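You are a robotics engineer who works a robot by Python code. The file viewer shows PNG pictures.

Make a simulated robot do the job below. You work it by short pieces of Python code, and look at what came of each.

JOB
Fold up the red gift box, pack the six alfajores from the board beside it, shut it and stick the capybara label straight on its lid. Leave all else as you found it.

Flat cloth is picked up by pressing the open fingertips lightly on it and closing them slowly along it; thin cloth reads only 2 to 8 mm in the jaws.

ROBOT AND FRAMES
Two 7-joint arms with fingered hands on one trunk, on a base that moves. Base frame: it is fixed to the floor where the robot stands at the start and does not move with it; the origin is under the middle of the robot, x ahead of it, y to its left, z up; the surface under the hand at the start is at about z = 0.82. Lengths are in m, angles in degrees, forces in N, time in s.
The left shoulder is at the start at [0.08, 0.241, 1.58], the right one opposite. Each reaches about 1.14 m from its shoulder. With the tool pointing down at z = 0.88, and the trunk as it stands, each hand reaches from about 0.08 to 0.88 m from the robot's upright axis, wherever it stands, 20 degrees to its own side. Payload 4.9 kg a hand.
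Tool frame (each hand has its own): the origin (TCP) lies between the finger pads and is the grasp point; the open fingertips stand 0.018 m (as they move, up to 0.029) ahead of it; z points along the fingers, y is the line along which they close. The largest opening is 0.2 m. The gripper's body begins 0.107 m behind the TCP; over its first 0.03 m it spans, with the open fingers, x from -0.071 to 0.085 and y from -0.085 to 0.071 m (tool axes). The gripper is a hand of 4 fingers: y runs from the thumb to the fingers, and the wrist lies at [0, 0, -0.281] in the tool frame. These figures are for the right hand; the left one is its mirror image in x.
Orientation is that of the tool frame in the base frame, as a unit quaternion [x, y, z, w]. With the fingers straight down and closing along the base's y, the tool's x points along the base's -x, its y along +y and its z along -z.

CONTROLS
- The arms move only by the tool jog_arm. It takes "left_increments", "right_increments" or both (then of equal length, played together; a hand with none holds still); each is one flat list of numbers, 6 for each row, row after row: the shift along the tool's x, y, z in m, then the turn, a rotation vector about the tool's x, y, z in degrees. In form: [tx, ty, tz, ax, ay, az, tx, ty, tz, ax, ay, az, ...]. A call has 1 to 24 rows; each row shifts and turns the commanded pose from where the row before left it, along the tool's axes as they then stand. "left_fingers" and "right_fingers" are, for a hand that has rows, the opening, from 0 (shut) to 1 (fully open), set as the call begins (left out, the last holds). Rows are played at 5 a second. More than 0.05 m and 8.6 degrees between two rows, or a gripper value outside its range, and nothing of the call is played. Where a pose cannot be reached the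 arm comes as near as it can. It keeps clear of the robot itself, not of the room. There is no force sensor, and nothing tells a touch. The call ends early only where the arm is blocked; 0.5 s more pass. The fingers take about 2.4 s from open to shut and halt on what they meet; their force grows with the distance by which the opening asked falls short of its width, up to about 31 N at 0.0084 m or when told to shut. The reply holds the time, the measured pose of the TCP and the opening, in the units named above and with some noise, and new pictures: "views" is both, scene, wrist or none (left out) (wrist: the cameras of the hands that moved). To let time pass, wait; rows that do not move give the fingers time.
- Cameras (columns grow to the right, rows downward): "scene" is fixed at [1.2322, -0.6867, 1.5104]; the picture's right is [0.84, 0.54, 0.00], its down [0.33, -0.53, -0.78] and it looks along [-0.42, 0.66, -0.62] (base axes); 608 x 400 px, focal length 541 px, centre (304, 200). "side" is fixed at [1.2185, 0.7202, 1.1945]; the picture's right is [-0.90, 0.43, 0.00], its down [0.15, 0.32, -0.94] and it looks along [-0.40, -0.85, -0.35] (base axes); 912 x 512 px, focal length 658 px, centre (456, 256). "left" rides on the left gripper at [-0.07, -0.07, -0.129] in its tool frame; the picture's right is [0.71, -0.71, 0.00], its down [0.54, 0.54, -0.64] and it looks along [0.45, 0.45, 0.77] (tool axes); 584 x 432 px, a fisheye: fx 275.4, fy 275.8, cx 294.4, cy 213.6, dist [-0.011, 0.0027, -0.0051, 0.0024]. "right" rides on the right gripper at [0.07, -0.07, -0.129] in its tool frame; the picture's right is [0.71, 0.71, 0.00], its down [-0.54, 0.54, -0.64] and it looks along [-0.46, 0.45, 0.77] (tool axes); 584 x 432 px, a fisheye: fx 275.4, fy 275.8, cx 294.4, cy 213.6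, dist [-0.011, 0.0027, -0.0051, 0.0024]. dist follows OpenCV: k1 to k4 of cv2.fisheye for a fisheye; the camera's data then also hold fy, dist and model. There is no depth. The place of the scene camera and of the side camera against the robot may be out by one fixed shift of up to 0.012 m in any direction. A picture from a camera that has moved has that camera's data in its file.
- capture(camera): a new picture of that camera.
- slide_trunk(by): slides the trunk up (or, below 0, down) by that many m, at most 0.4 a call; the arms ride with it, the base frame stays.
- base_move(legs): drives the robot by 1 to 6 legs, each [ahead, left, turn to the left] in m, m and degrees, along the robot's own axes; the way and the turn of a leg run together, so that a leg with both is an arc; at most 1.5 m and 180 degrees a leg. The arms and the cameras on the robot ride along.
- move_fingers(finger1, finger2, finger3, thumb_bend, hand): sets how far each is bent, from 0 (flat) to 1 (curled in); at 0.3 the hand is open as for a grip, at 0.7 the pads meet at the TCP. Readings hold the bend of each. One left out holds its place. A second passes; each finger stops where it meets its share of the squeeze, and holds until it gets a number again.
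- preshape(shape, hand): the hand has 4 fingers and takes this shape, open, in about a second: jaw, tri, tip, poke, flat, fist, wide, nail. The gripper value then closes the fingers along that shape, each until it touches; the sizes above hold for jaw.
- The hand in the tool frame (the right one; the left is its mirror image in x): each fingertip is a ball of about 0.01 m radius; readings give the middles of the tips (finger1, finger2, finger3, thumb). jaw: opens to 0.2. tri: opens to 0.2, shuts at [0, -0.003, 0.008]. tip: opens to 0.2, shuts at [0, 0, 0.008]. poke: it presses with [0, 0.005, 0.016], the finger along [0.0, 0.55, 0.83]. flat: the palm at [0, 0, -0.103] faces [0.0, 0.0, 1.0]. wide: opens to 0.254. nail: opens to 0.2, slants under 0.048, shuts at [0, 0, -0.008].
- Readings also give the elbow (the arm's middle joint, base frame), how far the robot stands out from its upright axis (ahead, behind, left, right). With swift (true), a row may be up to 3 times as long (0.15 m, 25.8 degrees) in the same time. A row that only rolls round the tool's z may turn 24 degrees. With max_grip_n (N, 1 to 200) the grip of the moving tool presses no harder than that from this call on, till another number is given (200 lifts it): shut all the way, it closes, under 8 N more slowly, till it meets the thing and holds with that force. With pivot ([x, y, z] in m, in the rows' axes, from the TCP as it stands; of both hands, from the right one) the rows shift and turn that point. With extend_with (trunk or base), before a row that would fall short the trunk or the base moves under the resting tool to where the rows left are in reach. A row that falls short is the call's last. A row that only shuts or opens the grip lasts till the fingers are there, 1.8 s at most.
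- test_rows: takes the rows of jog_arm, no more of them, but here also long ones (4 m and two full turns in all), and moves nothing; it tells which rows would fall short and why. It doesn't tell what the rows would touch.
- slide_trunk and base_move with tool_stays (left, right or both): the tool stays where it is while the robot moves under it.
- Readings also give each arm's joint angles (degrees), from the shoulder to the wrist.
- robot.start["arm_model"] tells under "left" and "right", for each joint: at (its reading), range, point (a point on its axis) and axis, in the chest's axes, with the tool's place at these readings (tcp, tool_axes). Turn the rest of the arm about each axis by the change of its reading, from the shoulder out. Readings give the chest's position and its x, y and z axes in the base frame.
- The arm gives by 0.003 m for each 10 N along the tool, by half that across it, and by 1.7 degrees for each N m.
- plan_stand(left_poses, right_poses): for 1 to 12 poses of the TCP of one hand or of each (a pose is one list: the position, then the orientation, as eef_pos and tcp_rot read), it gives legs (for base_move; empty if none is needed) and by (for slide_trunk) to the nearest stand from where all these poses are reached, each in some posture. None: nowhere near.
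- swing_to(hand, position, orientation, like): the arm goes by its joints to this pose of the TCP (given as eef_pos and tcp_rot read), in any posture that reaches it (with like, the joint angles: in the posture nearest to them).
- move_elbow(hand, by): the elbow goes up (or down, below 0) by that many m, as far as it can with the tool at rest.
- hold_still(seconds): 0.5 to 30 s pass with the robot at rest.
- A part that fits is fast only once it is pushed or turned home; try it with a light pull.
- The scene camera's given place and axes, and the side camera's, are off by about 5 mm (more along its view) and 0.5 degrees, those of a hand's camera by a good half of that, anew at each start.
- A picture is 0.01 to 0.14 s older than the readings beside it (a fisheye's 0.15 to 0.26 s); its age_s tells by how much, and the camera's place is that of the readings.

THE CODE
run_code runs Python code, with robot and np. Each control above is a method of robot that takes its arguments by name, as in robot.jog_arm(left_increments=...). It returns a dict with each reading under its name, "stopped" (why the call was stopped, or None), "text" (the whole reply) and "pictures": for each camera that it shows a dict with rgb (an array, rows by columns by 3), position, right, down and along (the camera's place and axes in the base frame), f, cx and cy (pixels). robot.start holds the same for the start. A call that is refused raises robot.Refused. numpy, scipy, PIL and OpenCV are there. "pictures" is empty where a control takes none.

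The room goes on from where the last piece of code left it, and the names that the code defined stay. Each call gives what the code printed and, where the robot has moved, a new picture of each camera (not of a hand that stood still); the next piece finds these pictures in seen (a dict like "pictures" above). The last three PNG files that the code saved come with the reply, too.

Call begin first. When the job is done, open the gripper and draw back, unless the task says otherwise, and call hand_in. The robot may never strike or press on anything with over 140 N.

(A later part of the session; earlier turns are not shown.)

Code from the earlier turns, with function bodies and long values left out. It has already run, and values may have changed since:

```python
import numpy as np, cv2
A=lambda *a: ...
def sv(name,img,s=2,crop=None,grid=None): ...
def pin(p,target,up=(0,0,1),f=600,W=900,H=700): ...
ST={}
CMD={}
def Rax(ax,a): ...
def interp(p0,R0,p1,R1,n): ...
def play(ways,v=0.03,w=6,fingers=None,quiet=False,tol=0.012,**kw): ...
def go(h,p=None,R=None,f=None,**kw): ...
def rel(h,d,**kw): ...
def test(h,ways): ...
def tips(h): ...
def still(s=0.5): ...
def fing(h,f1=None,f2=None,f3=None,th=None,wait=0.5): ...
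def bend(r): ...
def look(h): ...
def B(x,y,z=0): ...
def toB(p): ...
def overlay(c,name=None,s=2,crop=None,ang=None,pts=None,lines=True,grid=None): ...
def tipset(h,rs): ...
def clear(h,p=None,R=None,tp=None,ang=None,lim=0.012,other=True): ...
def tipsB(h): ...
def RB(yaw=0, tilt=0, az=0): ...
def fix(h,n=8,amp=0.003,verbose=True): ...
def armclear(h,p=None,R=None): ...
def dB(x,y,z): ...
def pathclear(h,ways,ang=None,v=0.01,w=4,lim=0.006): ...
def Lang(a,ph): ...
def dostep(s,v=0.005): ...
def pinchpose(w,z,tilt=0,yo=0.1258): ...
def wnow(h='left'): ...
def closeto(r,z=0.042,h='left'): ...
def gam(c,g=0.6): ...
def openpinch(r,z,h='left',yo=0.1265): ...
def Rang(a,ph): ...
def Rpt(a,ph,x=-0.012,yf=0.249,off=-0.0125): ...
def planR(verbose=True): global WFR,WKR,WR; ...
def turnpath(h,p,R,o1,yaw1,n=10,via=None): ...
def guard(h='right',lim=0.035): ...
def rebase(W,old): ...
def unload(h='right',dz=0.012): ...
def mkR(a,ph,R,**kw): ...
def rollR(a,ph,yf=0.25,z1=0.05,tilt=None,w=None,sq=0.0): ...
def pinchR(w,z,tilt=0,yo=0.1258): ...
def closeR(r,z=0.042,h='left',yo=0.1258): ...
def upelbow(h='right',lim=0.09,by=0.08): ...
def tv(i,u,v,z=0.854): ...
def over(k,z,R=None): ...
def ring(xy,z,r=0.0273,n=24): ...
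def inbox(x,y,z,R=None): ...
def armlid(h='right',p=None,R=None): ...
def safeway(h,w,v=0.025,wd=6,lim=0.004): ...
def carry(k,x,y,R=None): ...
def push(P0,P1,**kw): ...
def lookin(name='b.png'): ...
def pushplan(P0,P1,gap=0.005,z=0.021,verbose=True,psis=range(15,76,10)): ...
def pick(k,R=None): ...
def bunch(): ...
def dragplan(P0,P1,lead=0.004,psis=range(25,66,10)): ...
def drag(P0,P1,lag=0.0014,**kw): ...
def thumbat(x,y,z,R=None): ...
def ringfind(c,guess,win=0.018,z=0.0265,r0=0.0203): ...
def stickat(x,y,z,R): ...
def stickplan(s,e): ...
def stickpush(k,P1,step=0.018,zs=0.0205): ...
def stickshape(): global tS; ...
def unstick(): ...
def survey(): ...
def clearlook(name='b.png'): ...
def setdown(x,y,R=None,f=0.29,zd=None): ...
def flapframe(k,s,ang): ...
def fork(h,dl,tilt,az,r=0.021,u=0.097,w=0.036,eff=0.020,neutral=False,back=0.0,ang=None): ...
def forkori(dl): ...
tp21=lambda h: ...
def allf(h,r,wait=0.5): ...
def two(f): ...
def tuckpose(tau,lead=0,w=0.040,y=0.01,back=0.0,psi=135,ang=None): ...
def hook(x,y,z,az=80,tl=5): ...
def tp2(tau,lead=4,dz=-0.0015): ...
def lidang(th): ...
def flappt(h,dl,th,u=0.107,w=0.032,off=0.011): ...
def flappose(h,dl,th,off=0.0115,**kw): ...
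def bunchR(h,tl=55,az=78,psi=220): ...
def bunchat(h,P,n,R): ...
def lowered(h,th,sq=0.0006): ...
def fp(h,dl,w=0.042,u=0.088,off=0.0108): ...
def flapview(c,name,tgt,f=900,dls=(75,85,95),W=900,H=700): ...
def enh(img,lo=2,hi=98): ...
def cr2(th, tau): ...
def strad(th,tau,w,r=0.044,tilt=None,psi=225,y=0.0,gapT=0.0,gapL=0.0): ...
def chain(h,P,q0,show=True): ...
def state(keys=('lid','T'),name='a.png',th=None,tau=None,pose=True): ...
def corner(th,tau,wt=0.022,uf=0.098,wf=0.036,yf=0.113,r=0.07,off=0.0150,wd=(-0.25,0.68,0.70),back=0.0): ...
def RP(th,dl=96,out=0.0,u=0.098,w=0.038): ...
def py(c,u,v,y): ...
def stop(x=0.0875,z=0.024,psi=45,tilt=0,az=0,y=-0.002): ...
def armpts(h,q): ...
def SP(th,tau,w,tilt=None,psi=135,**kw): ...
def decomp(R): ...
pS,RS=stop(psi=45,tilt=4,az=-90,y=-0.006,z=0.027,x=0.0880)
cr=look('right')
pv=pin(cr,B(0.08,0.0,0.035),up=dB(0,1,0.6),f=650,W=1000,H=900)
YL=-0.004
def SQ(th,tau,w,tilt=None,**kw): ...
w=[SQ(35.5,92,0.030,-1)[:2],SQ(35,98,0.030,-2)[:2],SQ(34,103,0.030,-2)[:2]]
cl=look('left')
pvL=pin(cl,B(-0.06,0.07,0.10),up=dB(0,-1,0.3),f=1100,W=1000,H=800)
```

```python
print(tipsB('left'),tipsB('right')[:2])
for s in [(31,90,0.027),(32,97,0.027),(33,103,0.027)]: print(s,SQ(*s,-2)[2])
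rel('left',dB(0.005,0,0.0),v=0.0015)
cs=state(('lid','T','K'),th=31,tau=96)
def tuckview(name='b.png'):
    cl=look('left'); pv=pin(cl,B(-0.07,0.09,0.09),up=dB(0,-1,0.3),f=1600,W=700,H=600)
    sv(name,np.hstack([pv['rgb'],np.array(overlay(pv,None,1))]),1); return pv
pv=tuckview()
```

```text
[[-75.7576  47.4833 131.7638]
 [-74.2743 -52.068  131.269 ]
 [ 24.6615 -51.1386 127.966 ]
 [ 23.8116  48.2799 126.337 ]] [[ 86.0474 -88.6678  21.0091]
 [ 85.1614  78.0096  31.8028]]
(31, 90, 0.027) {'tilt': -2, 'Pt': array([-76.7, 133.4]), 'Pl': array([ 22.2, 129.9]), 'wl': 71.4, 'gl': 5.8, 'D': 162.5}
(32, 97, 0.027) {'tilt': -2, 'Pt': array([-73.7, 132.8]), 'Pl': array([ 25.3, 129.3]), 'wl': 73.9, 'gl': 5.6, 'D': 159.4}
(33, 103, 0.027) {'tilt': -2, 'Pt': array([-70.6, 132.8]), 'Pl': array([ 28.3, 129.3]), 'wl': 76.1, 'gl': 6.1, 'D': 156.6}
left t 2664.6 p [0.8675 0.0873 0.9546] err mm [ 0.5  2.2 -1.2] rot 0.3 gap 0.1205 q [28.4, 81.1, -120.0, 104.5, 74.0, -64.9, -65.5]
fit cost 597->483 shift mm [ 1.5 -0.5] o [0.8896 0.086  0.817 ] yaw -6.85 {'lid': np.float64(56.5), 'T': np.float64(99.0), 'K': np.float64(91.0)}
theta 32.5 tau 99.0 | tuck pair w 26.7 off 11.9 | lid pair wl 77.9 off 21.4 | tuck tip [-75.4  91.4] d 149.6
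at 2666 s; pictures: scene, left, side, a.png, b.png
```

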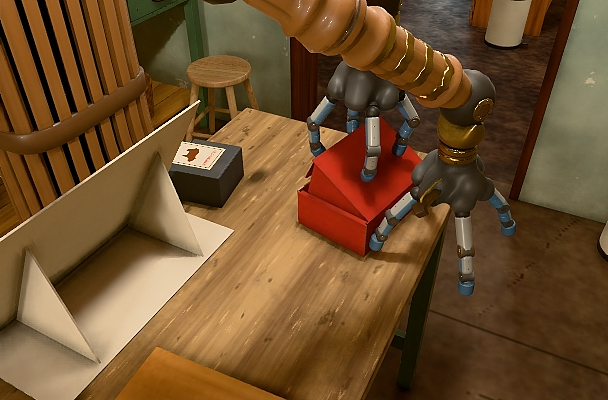

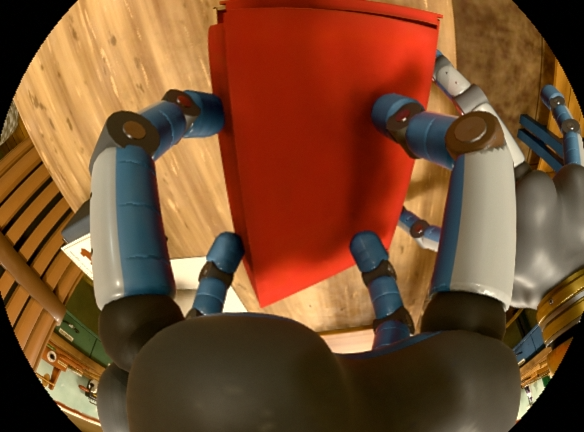

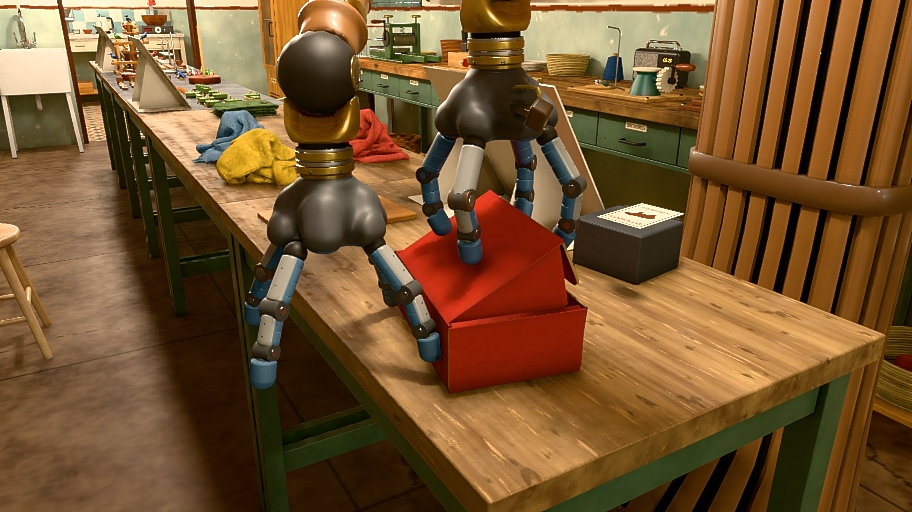

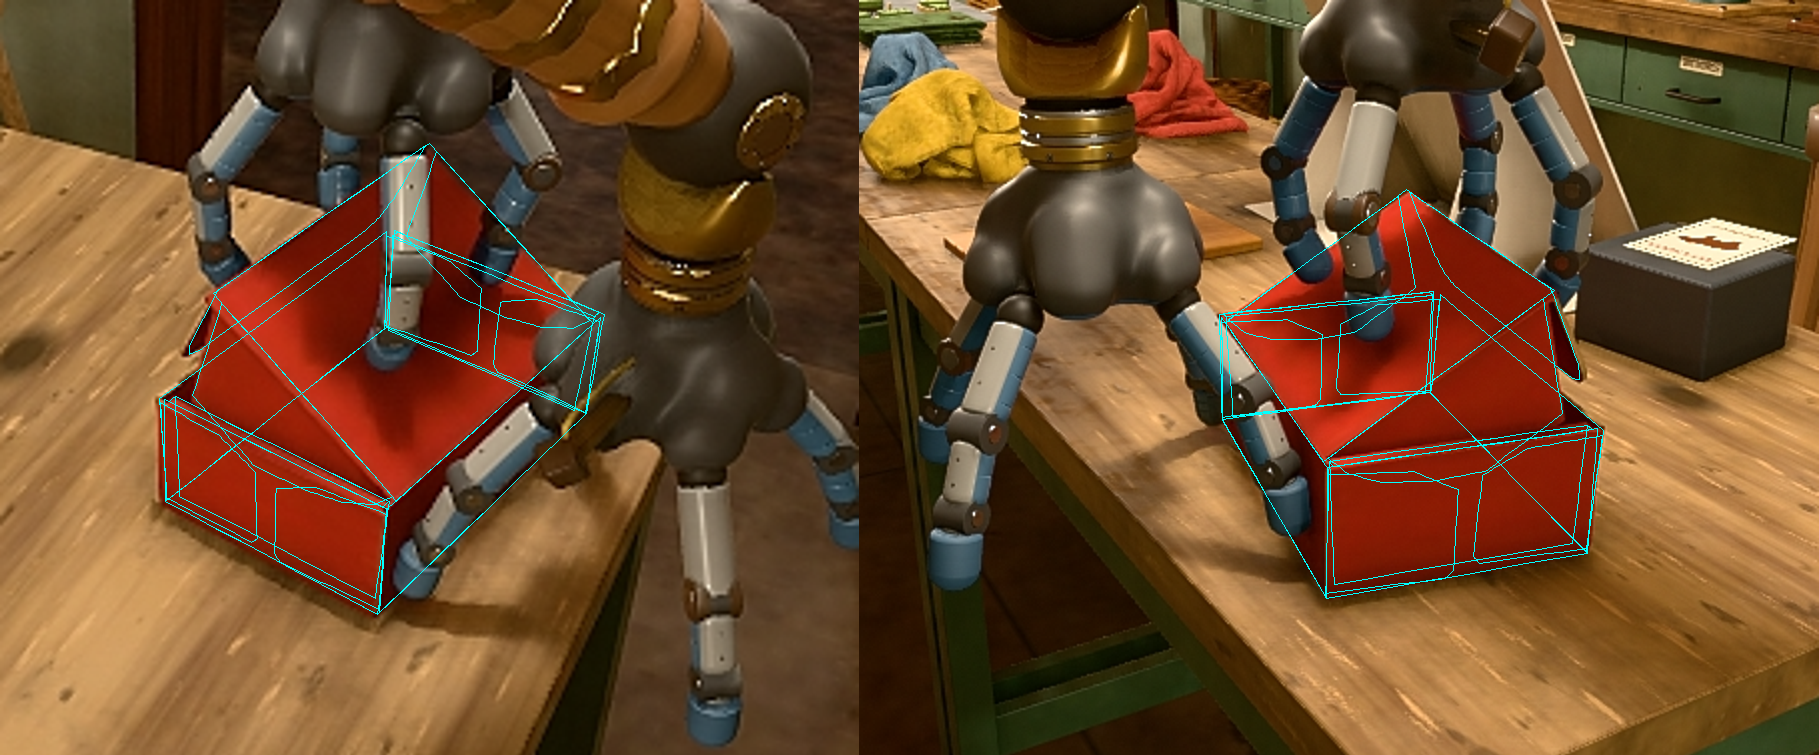

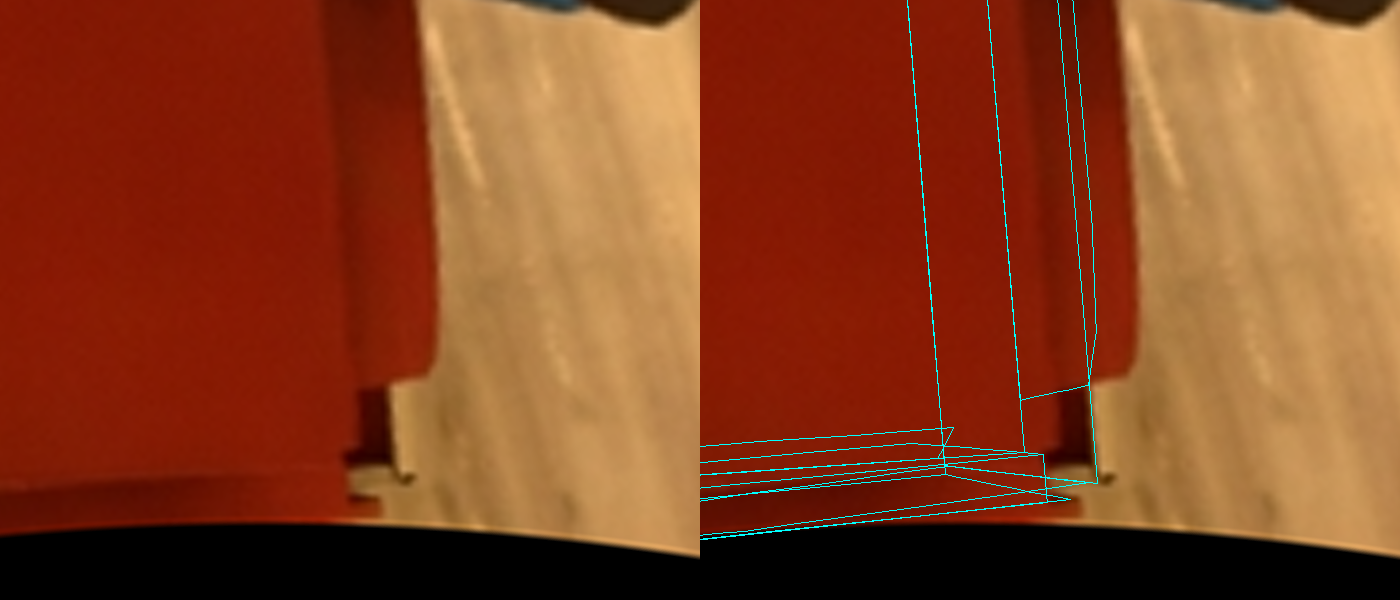

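```python
rel('left',dB(0.0025,0,0.0),v=0.001,quiet=True)
def hingerot(dth,n=None,extra=(0,0,0),v=0.002):
    Hh=B(0.073,0,0.075); p,R=CMD['left']; Pt=p+R@A(-0.035,0.035,0.008)   # middle of the tuck pair (finger1, finger2)
    n=n or max(1,int(abs(dth)/2)); w=[]
    for i in range(1,n+1):
        Q=Rax(dB(0,1,0),dth*i/n); w.append((p+(Hh+Q@(Pt-Hh)-Pt)+dB(*extra)*i/n,R))
    print('move',np.round((toB(w[-1][0])-toB(p))*1000,1)); play({'left':w},v=v,w=2)
p,R=CMD['left']; print(toB(p+R@A(-0.035,0.035,0.008))*1000)
hingerot(-3)
cs=state(('lid','T','K'),th=29,tau=102)
pv=tuckview()
```

```text
[-69.6262  -3.76   132.4979]
move [-2.8  0.  -7.5]
left t 2667.9 p [0.8662 0.0868 0.9479] err mm [-0.5  1.7 -0.3] rot 0.4 gap 0.1202 q [28.0, 80.9, -120.8, 104.0, 73.8, -64.1, -65.4]
fit cost 497->459 shift mm [0. 0.] o [0.8896 0.086  0.817 ] yaw -6.85 {'lid': np.float64(60.0), 'T': np.float64(103.5), 'K': np.float64(90.5)}
theta 29.5 tau 103.5 | tuck pair w 25.9 off 13.6 | lid pair wl 80.4 off 16.7 | tuck tip [-70.5  82. ] d 144.6
at 2669 s; pictures: scene, left, side, a.png, b.png
```

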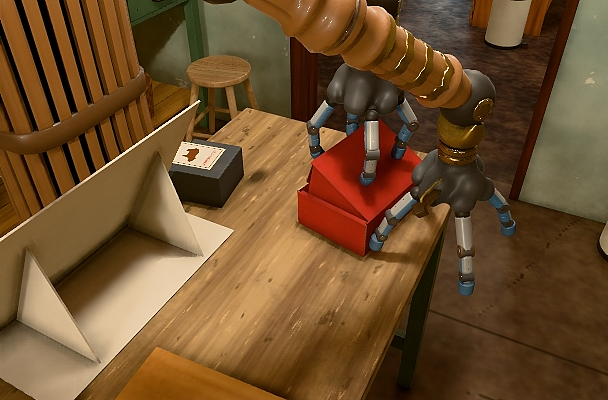

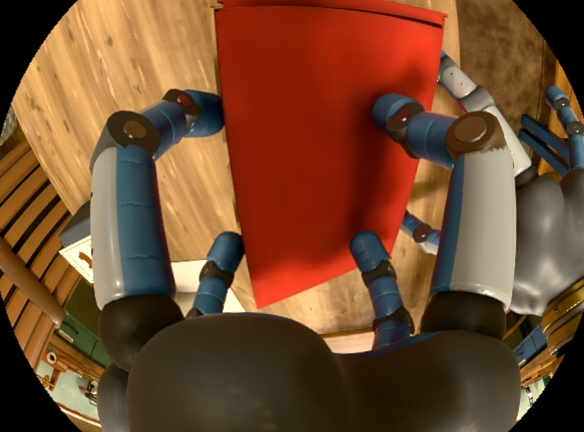

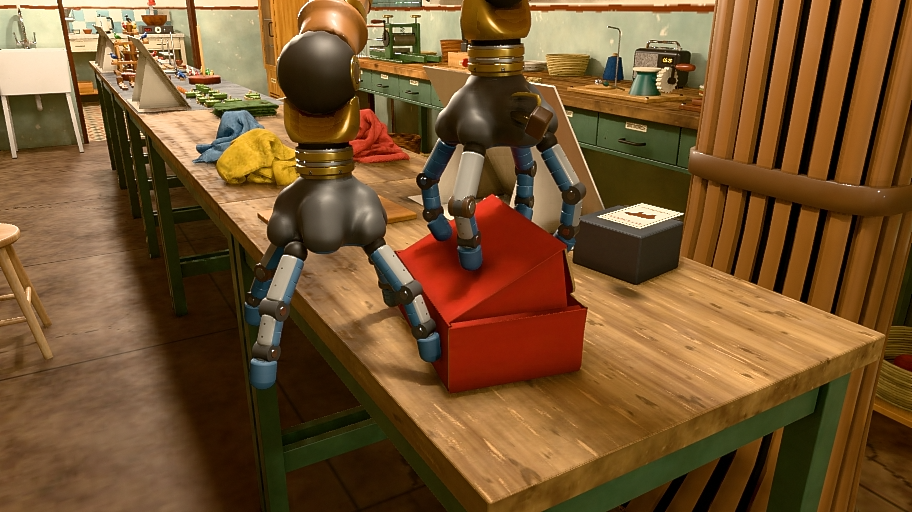

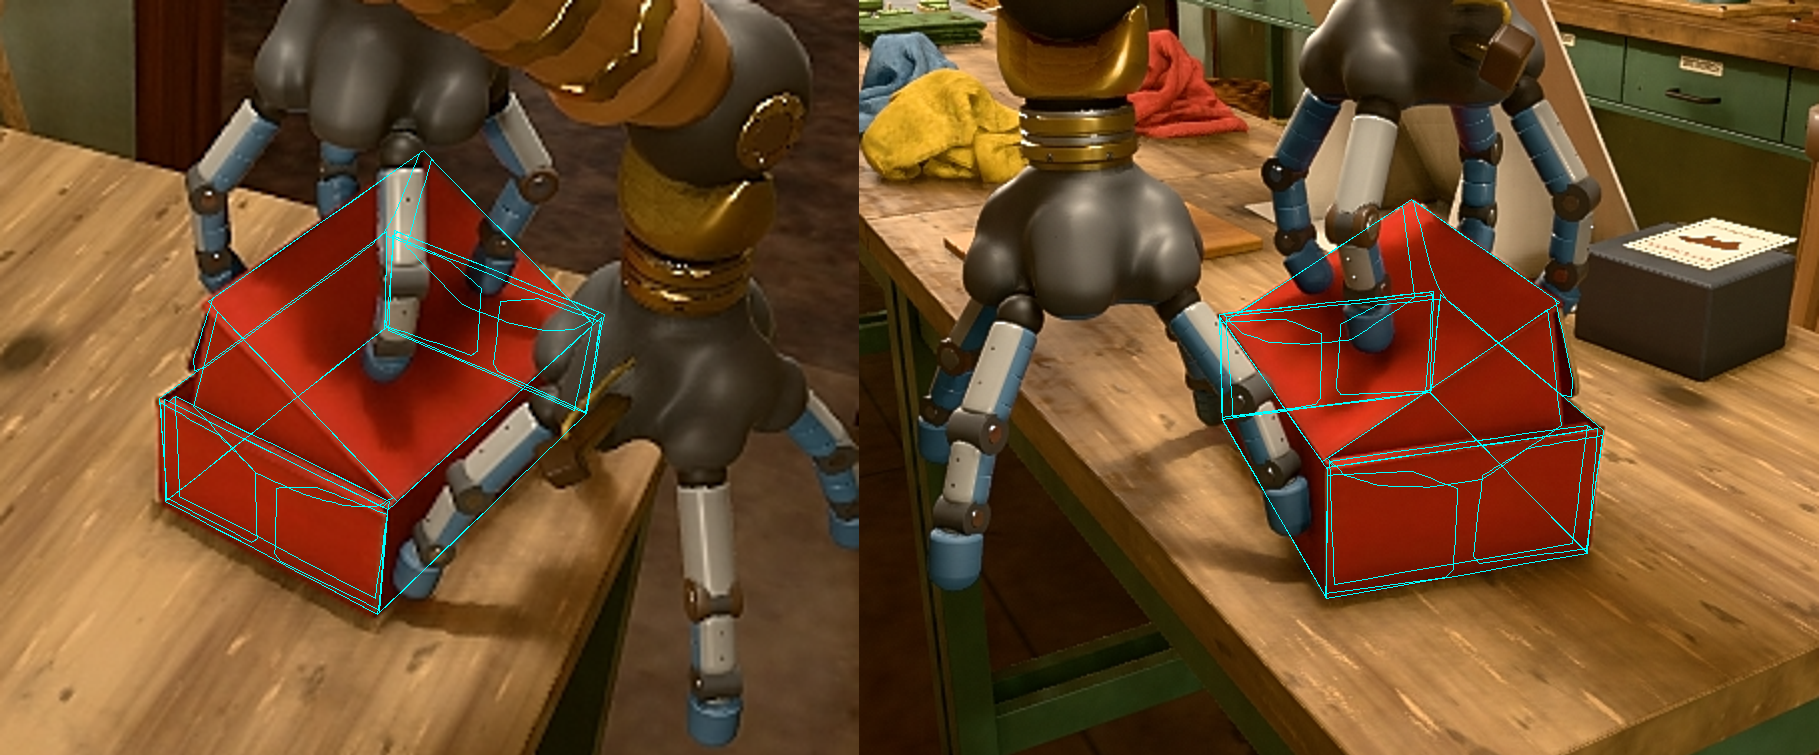

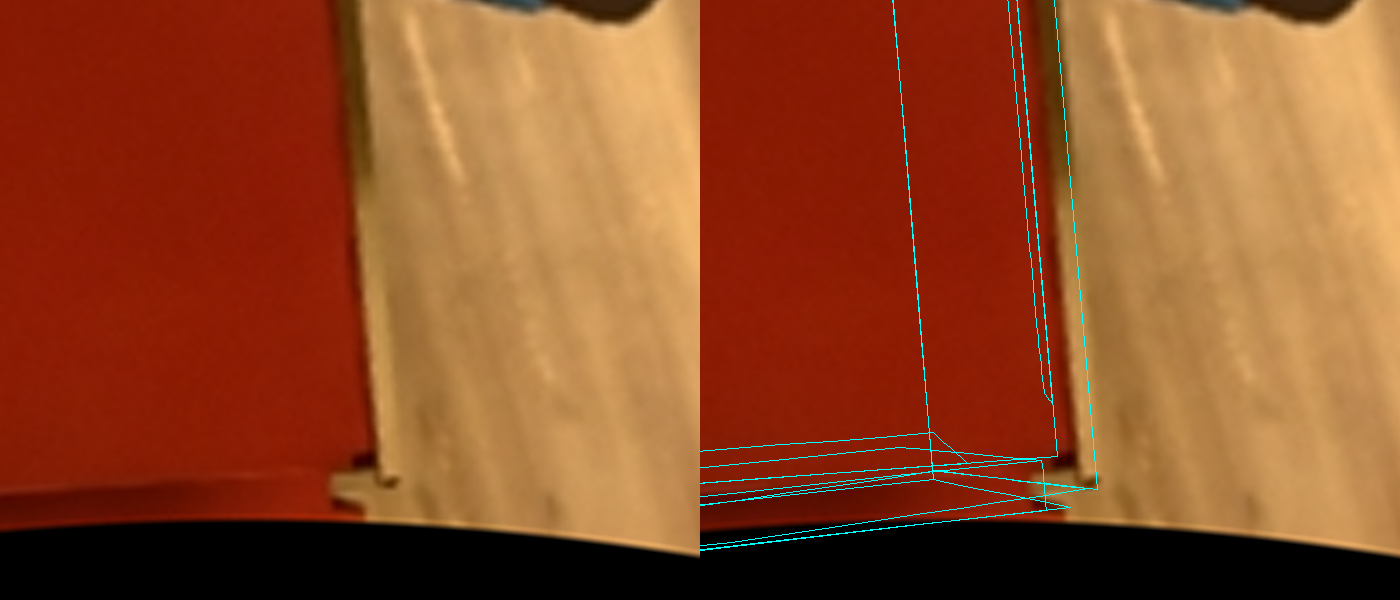

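```python
def rigid(dth,extra=(0,0,0),v=0.002):
    Hh=B(0.073,0,0.075); p,R=CMD['left']; n=max(1,int(abs(dth)/1.5)); w=[]
    for i in range(1,n+1):
        Q=Rax(dB(0,1,0),dth*i/n); w.append((Hh+Q@(p-Hh)+dB(*extra)*i/n,Q@R))
    play({'left':w},v=v,w=1)
rigid(-7)
cs=state(('lid','T','K'),th=22.5,tau=103)
pv=tuckview(); print(tipsB('left'))
```

```text
left t 2670.9 p [0.8601 0.0881 0.9349] err mm [-0.5  2.3 -1.2] rot 0.6 gap 0.1201 q [29.8, 79.8, -123.4, 108.8, 61.6, -62.2, -57.1]
fit cost 599->509 shift mm [-1.5  0.5] o [0.8881 0.0865 0.817 ] yaw -7.15 {'lid': np.float64(67.5), 'T': np.float64(109.0), 'K': np.float64(90.0)}
theta 22.5 tau 109.0 | tuck pair w 24.8 off 15.7 | lid pair wl 81.6 off 16.2 | tuck tip [-63.5  63.6] d 138.4
[[-77.1075  47.8119 105.0092]
 [-76.0982 -52.027  105.1152]
 [ 22.4288 -51.375  113.9584]
 [ 21.6922  48.0451 112.369 ]]
at 2672 s; pictures: scene, left, side, a.png, b.png
```

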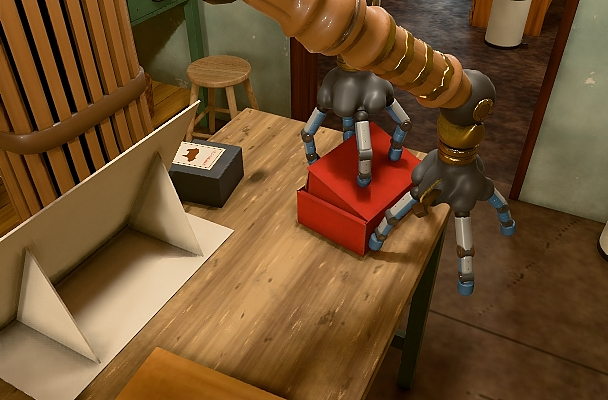

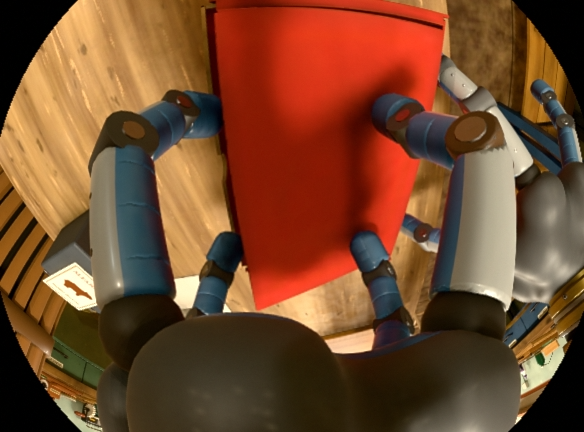

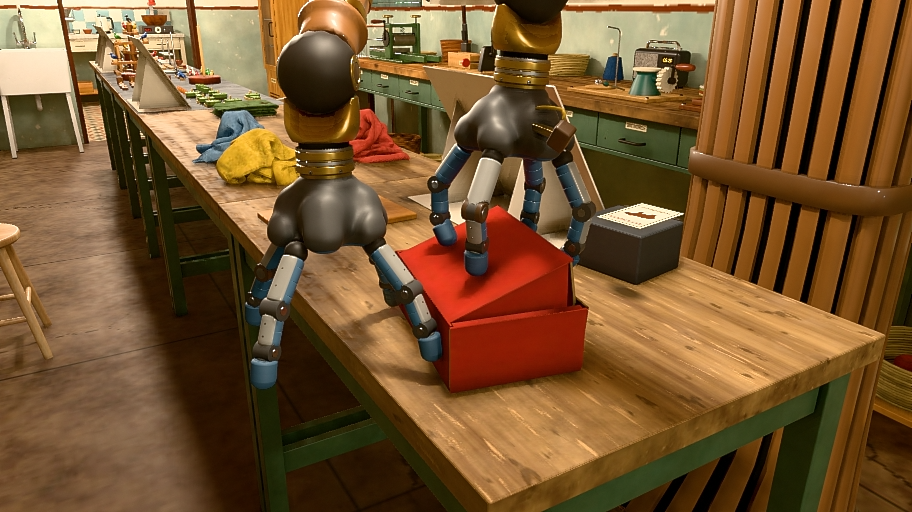

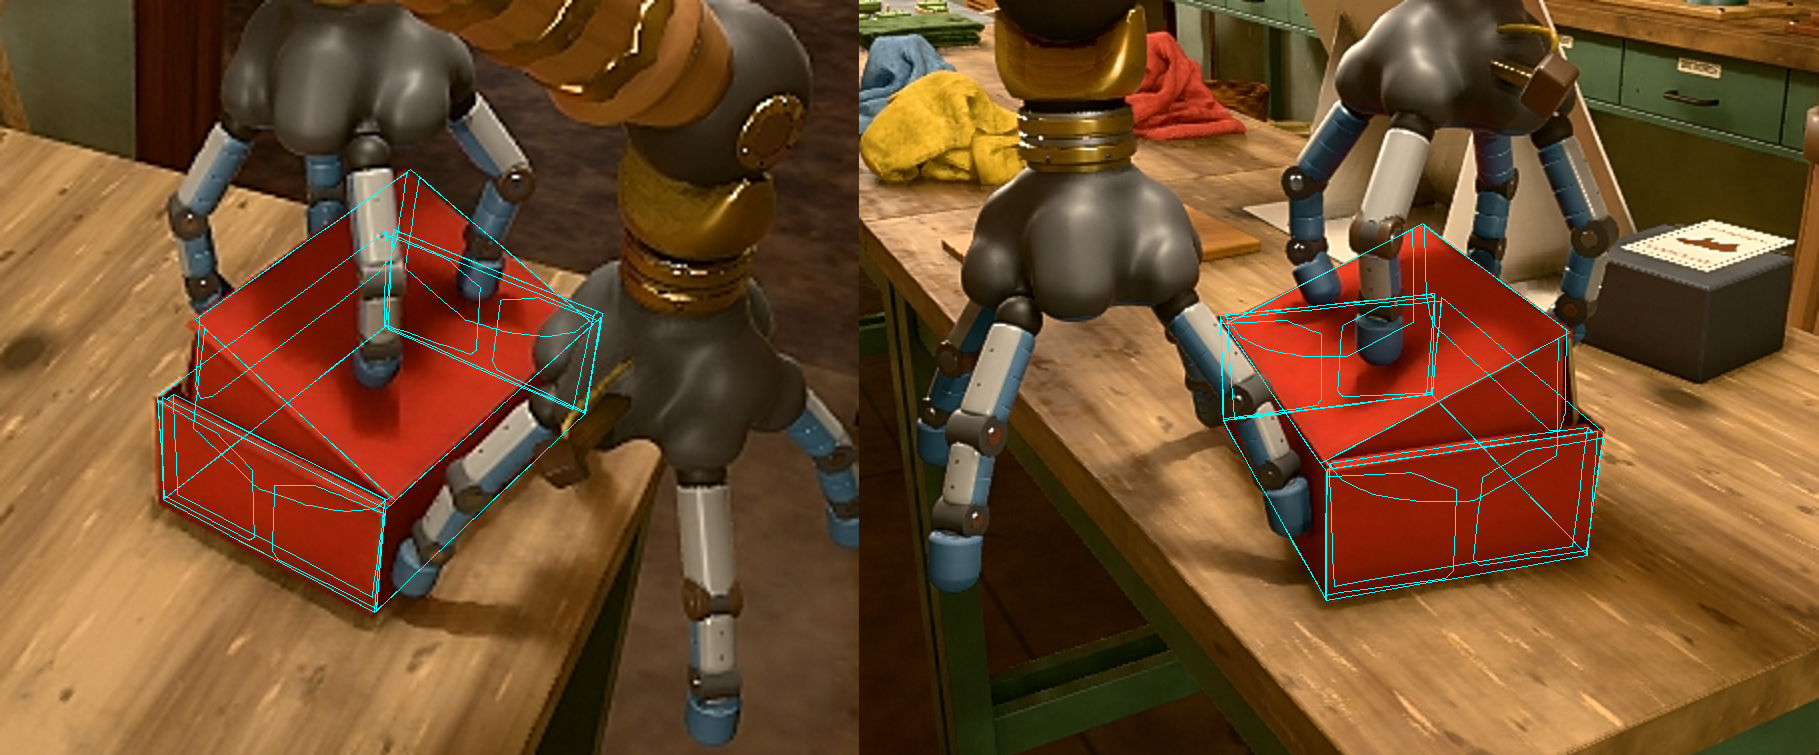

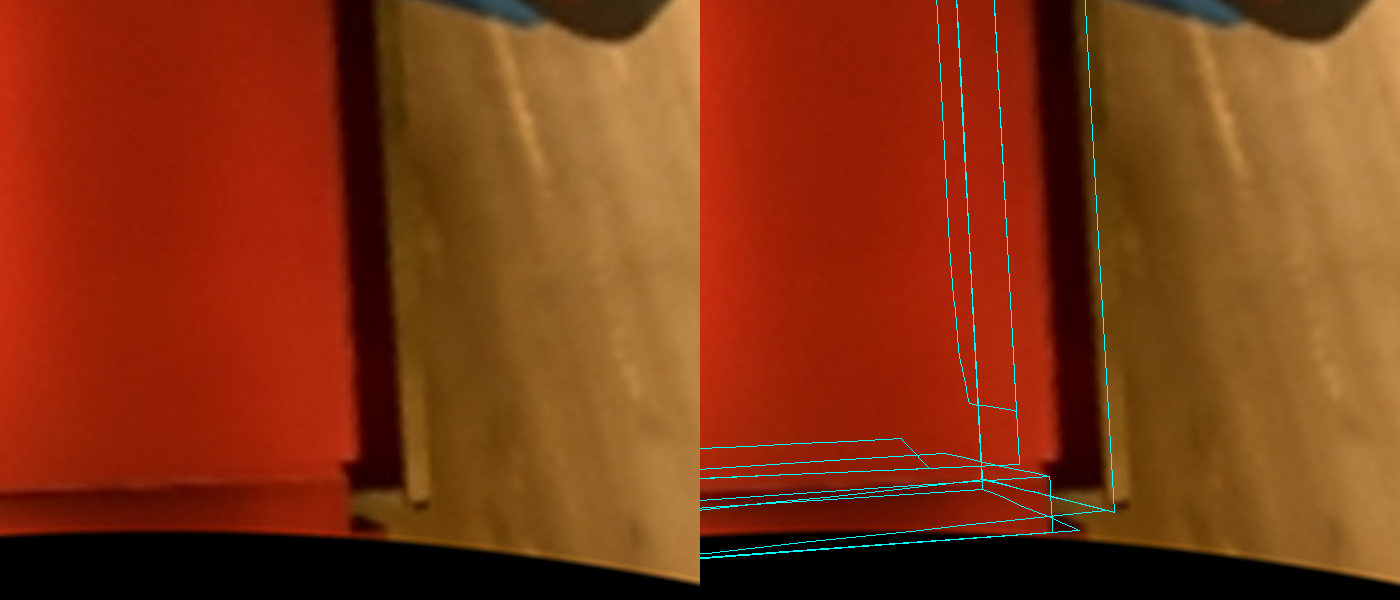

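```python
p,R=CMD['left']; Pt=p+R@A(-0.035,0.035,0.008); Q=Rax(dB(0,1,0),2.5)
go('left',Pt+Q@(p-Pt),Q@R,v=0.002,w=0.7); print(tipsB('left'))
b=bend(0.10); fing('left',f1=b,f2=b,wait=1.0); print(tipsB('left'))
cs=state(('lid','K'),th=20,tau=97,name='c.png')
tL=A(0.035,-0.035,0.008)
def lidrot(dth,tilt=None,v=0.002):
    Hh=B(0.073,0,0.075); p,R=CMD['left']; Pl=p+R@tL; n=max(1,int(abs(dth)/3)); w=[]
    R1=R if tilt is None else RB(135,tilt,180); Rs=[x[1] for x in interp(p,R,p,R1,n)]
    for i in range(1,n+1):
        Q=Rax(dB(0,1,0),dth*i/n); w.append((Hh+Q@(Pl-Hh)-Rs[i-1]@tL,Rs[i-1]))
    play({'left':w},v=v,w=1)
lidrot(-11,tilt=-2)
cs=state(('lid','K'),th=8,tau=90); print(tipsB('left'))
```

```text
left t 2673.1 p [0.8606 0.087  0.9363] err mm [-0.4  1.2  2.3] rot 0.3 gap 0.1201 q [29.4, 79.7, -122.9, 107.3, 64.8, -62.2, -59.5]
[[-76.8036  47.0386 108.4907]
 [-76.1225 -52.8756 109.2298]
 [ 22.9145 -52.2362 113.6329]
 [ 22.2047  47.1848 112.0901]]
[[-96.5333  66.5453 106.4891]
 [-96.3761 -72.9479 102.7686]
 [ 24.2352 -52.3575 109.5604]
 [ 23.3309  47.0685 108.5196]]
fit cost 1370->561 shift mm [-5.  1.] o [0.8831 0.0875 0.817 ] yaw -7.15 {'lid': np.float64(68.0), 'K': np.float64(89.0)}
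theta 23.0 tau 97.0 | tuck pair w 34.4 off 25.3 | lid pair wl 88.1 off 13.8 | tuck tip [-75.9  67.2] d 151.8
left t 2677.9 p [0.8574 0.0874 0.928 ] err mm [ 1.7  0.5 -0.7] rot 0.5 gap 0.1072 q [28.5, 79.1, -122.2, 104.1, 70.8, -63.0, -64.5]
fit cost 1713->610 shift mm [0. 0.] o [0.8831 0.0875 0.817 ] yaw -7.15 {'lid': np.float64(76.5), 'K': np.float64(89.5)}
theta 14.0 tau 90.0 | tuck pair w 11.2 off 29.2 | lid pair wl 90.1 off 14.3 | tuck tip [-81.5  45. ] d 159.3
[[-96.1787  66.7701 106.4841]
 [-97.1086 -72.7485 104.059 ]
 [ 27.2012 -52.5894 102.2771]
 [ 23.3995  46.5322  99.9755]]
at 2678 s; pictures: scene, left, side, c.png, a.png
```

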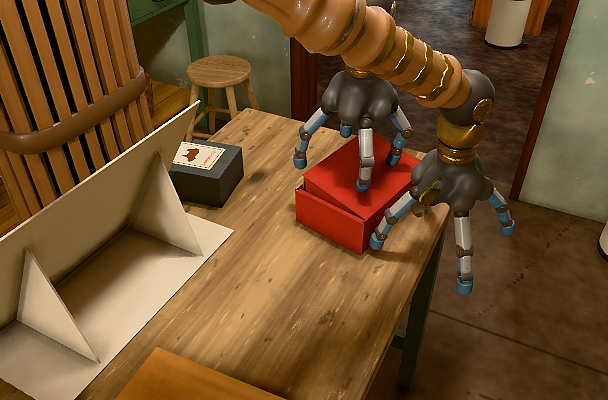

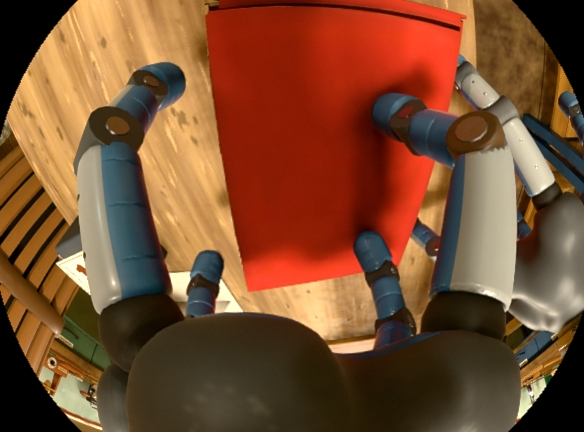

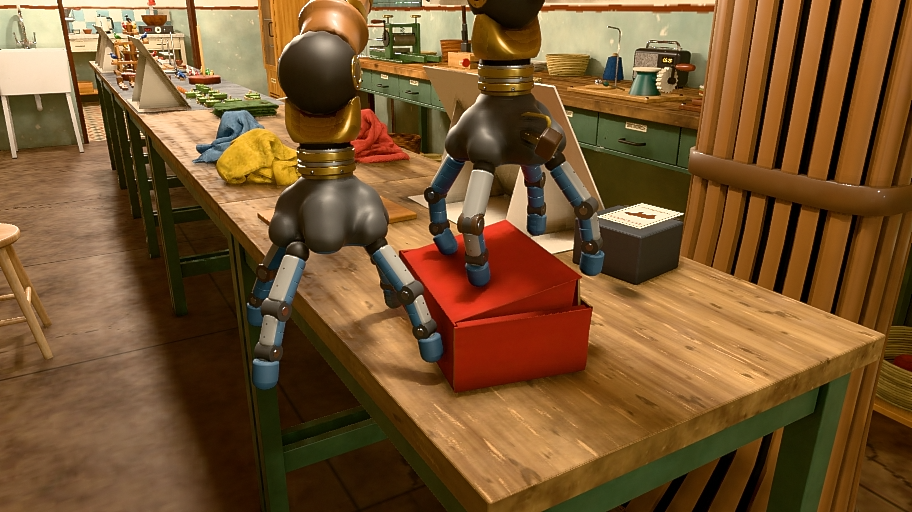

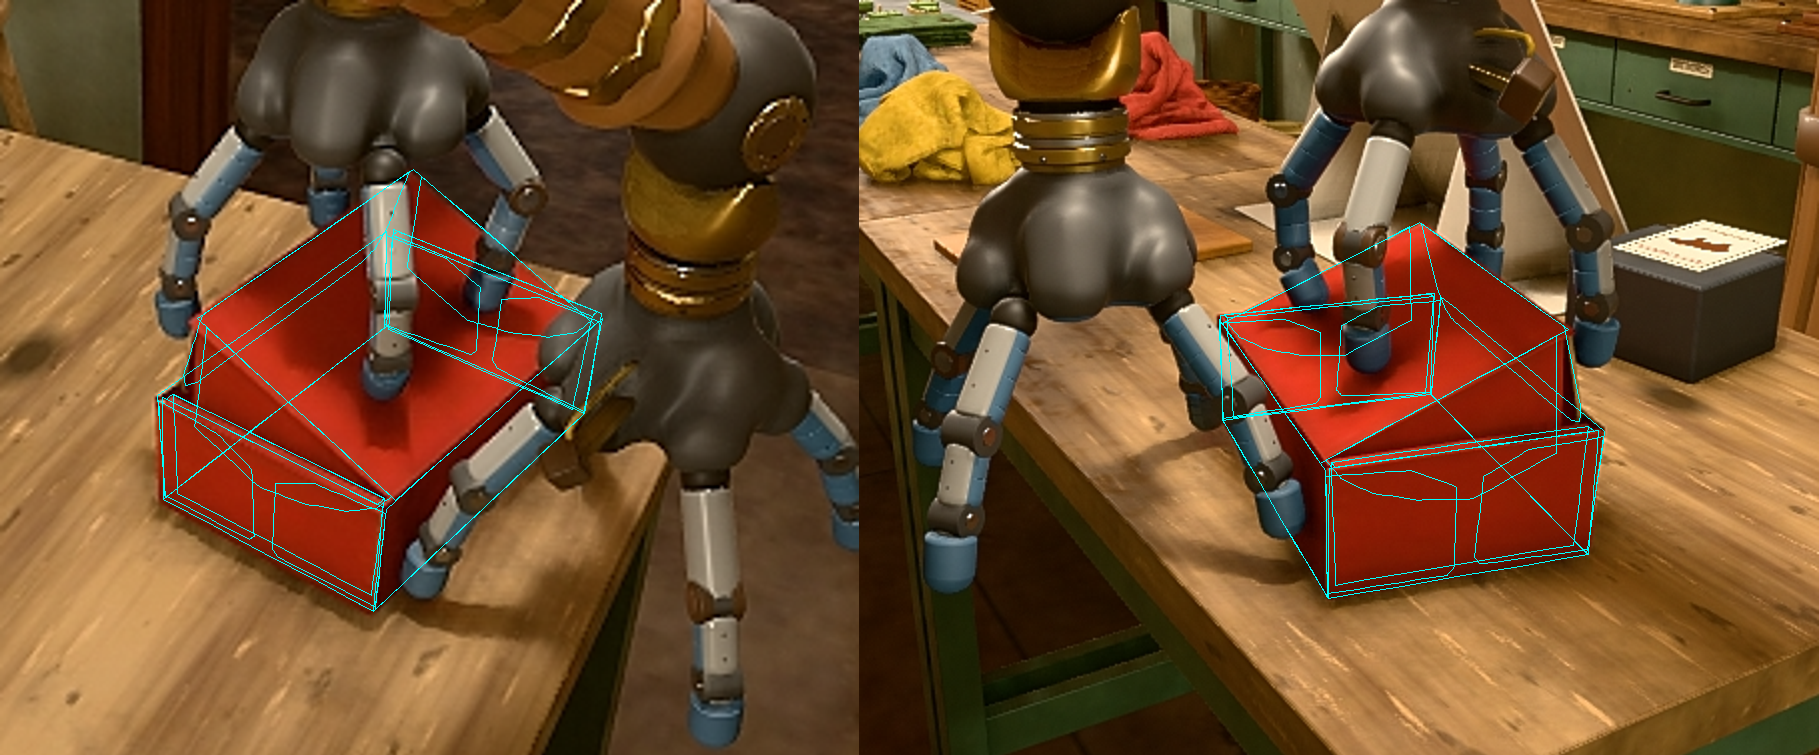

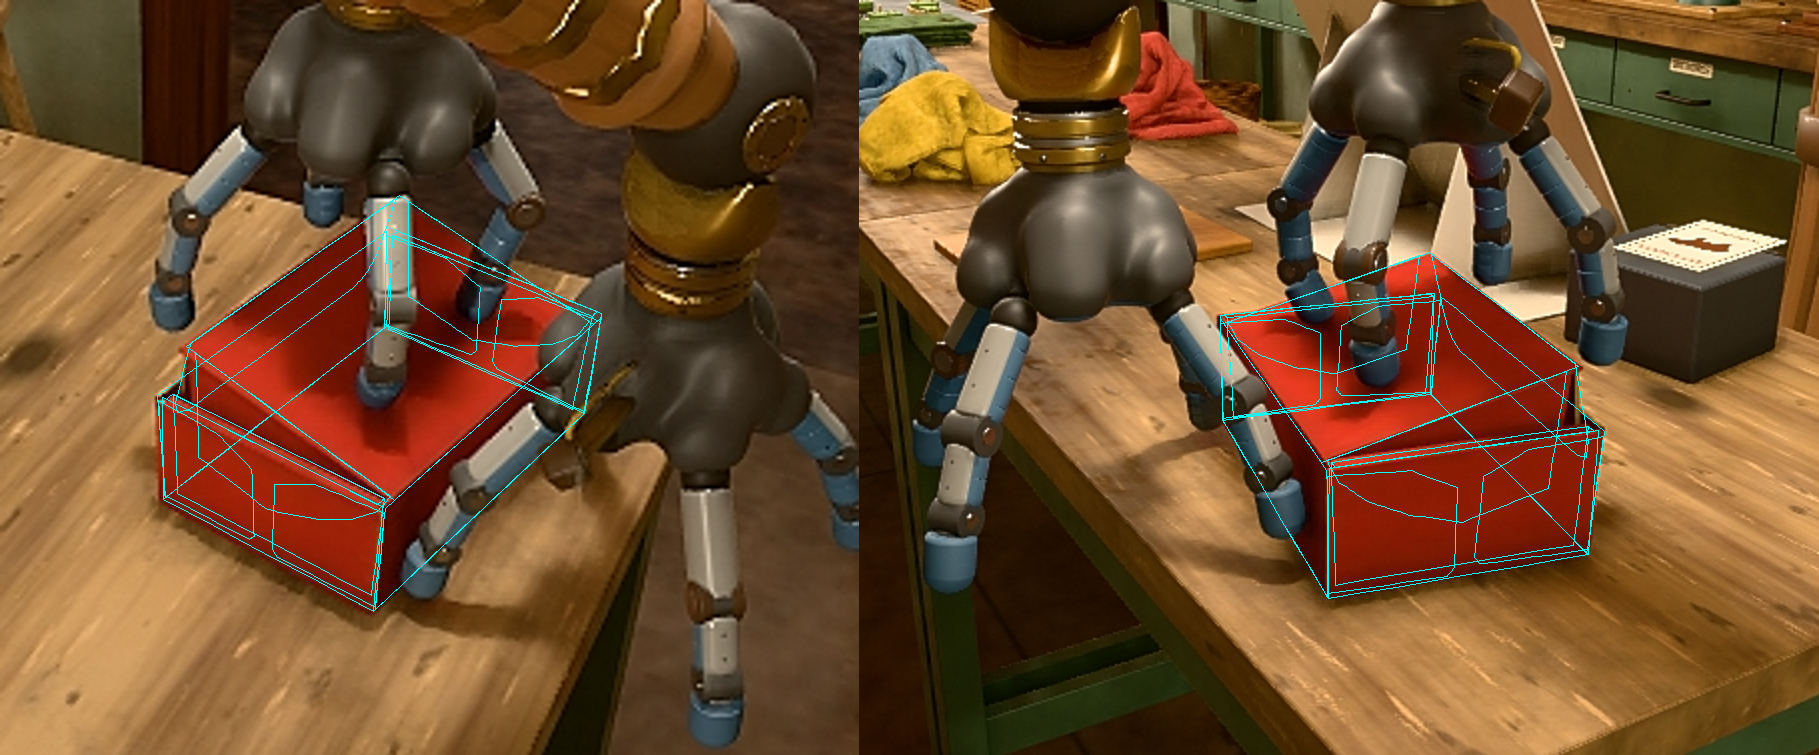

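```python
print(ST['left_fingertips'],{k:v for k,v in ST.items() if 'bend' in k})
lidrot(-9,tilt=-4,v=0.0015)
cs=state(('lid','K'),th=5,tau=88); print(tipsB('left'),ST['left_fingertips'])
```

```text
[[-0.0993, -0.0002, 0.0065], [-0.0016, 0.0994, 0.0091], [0.0724, -0.0025, 0.0074], [-0.0001, -0.0702, 0.0097]] {'left_bend': [0.34, 0.34, 0.45, 0.42], 'right_bend': [0.25, 0.25, 0.25, 0.26]}
left t 2679.8 p [0.8545 0.0875 0.9214] err mm [ 2.   0.2 -0.7] rot 0.6 gap 0.1072 q [27.8, 79.1, -122.6, 102.6, 73.4, -62.7, -66.3]
fit cost 525->492 shift mm [0.5 0.5] o [0.8836 0.088  0.817 ] yaw -7.00 {'lid': np.float64(84.5), 'K': np.float64(90.5)}
theta 5.0 tau 88.0 | tuck pair w -10.3 off 31.1 | lid pair wl 90.1 off 13.7 | tuck tip [-78.6  21.1] d 161.4
[[ -99.3564   66.4959  102.0121]
 [-101.1101  -73.0102   99.334 ]
 [  20.8204  -53.7139   93.1803]
 [  19.8525   45.6383   91.7605]] [[-0.0993, -0.0002, 0.0065], [-0.0016, 0.0994, 0.0091], [0.0709, -0.0007, 0.0081], [-0.0001, -0.0702, 0.0097]]
at 2680 s; pictures: scene, left, side, a.png
```

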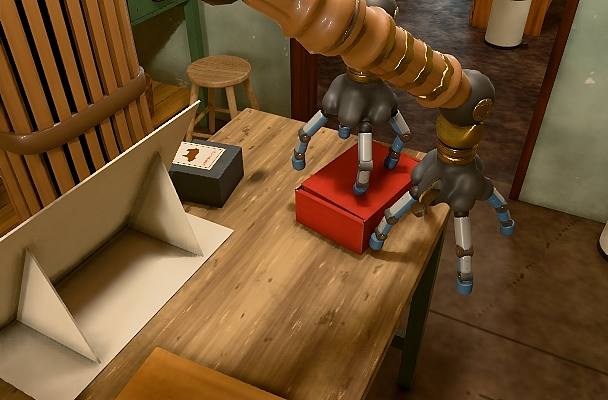

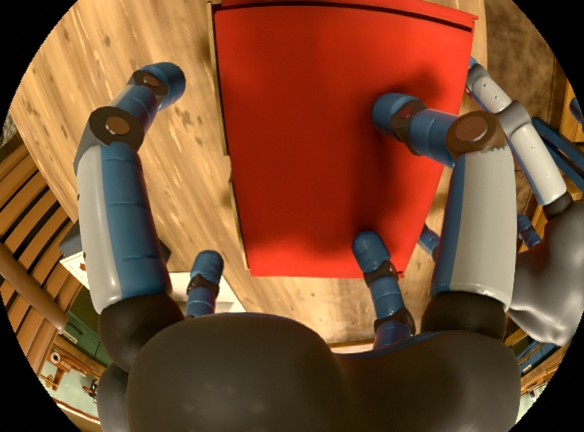

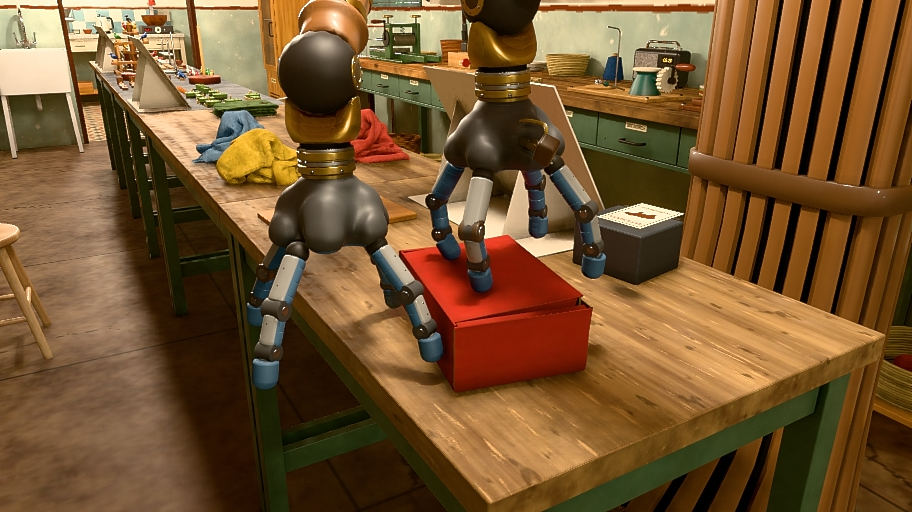

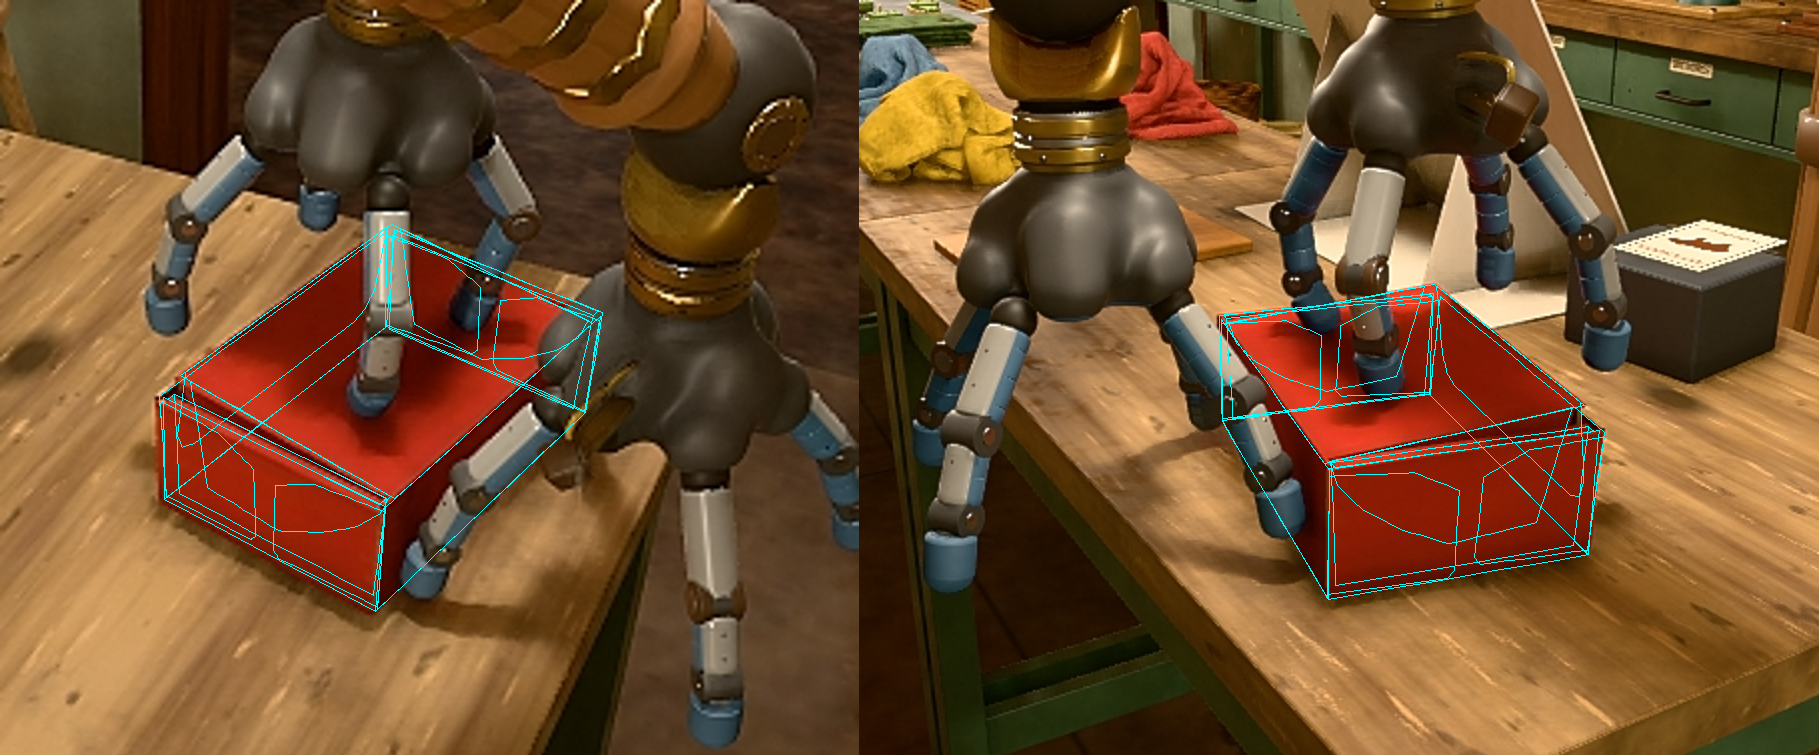

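```python
lidrot(-5.5,v=0.001)
cs=state(('lid','K'),th=0,tau=86,name='c.png'); print(tipsB('left'),ST['left_fingertips'])
still(2.0)
rel('left',(0,0,0.012),v=0.002)
cs=state(('lid','K'),th=1,tau=86); print(tipsB('left'))
```

```text
left t 2681.9 p [0.854  0.0877 0.9167] err mm [ 3.   0.3 -0. ] rot 0.7 gap 0.1068 q [27.7, 78.7, -122.9, 102.4, 72.8, -62.6, -66.1]
fit cost 604->545 shift mm [ 1.  -0.5] o [0.8846 0.0875 0.817 ] yaw -6.40 {'lid': np.float64(110.0), 'K': np.float64(78.0)}
theta -8.0 tau 86.0 | tuck pair w -46.8 off 44.3 | lid pair wl 77.4 off 25.3 | tuck tip [-49.4 -13.6] d 163.5
[[ -99.7792   68.1138   97.0496]
 [-103.2293  -71.364    94.5538]
 [  18.9505  -53.5688   88.8378]
 [  19.2035   45.7857   87.2797]] [[-0.0993, -0.0002, 0.0065], [-0.0016, 0.0994, 0.0091], [0.0709, -0.0007, 0.0081], [-0.0001, -0.0702, 0.0097]]
left t 2685.8 p [0.8526 0.0879 0.9277] err mm [ 1.6  0.5 -1. ] rot 0.3 gap 0.1068 q [27.9, 79.4, -122.2, 103.1, 73.8, -63.6, -66.2]
fit cost 568->568 shift mm [0. 0.] o [0.8846 0.0875 0.817 ] yaw -6.40 {'lid': np.float64(101.0), 'K': np.float64(78.0)}
theta 1.0 tau 86.0 | tuck pair w -28.5 off 50.3 | lid pair wl 71.9 off 24.9 | tuck tip [-61.2   9.2] d 163.5
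[[-101.4141   67.8382  109.2267]
 [-104.6601  -71.634   106.1978]
 [  16.3658  -52.5327   99.1478]
 [  17.4874   45.7537   98.0201]]
at 2686 s; pictures: scene, left, side, c.png, a.png
```

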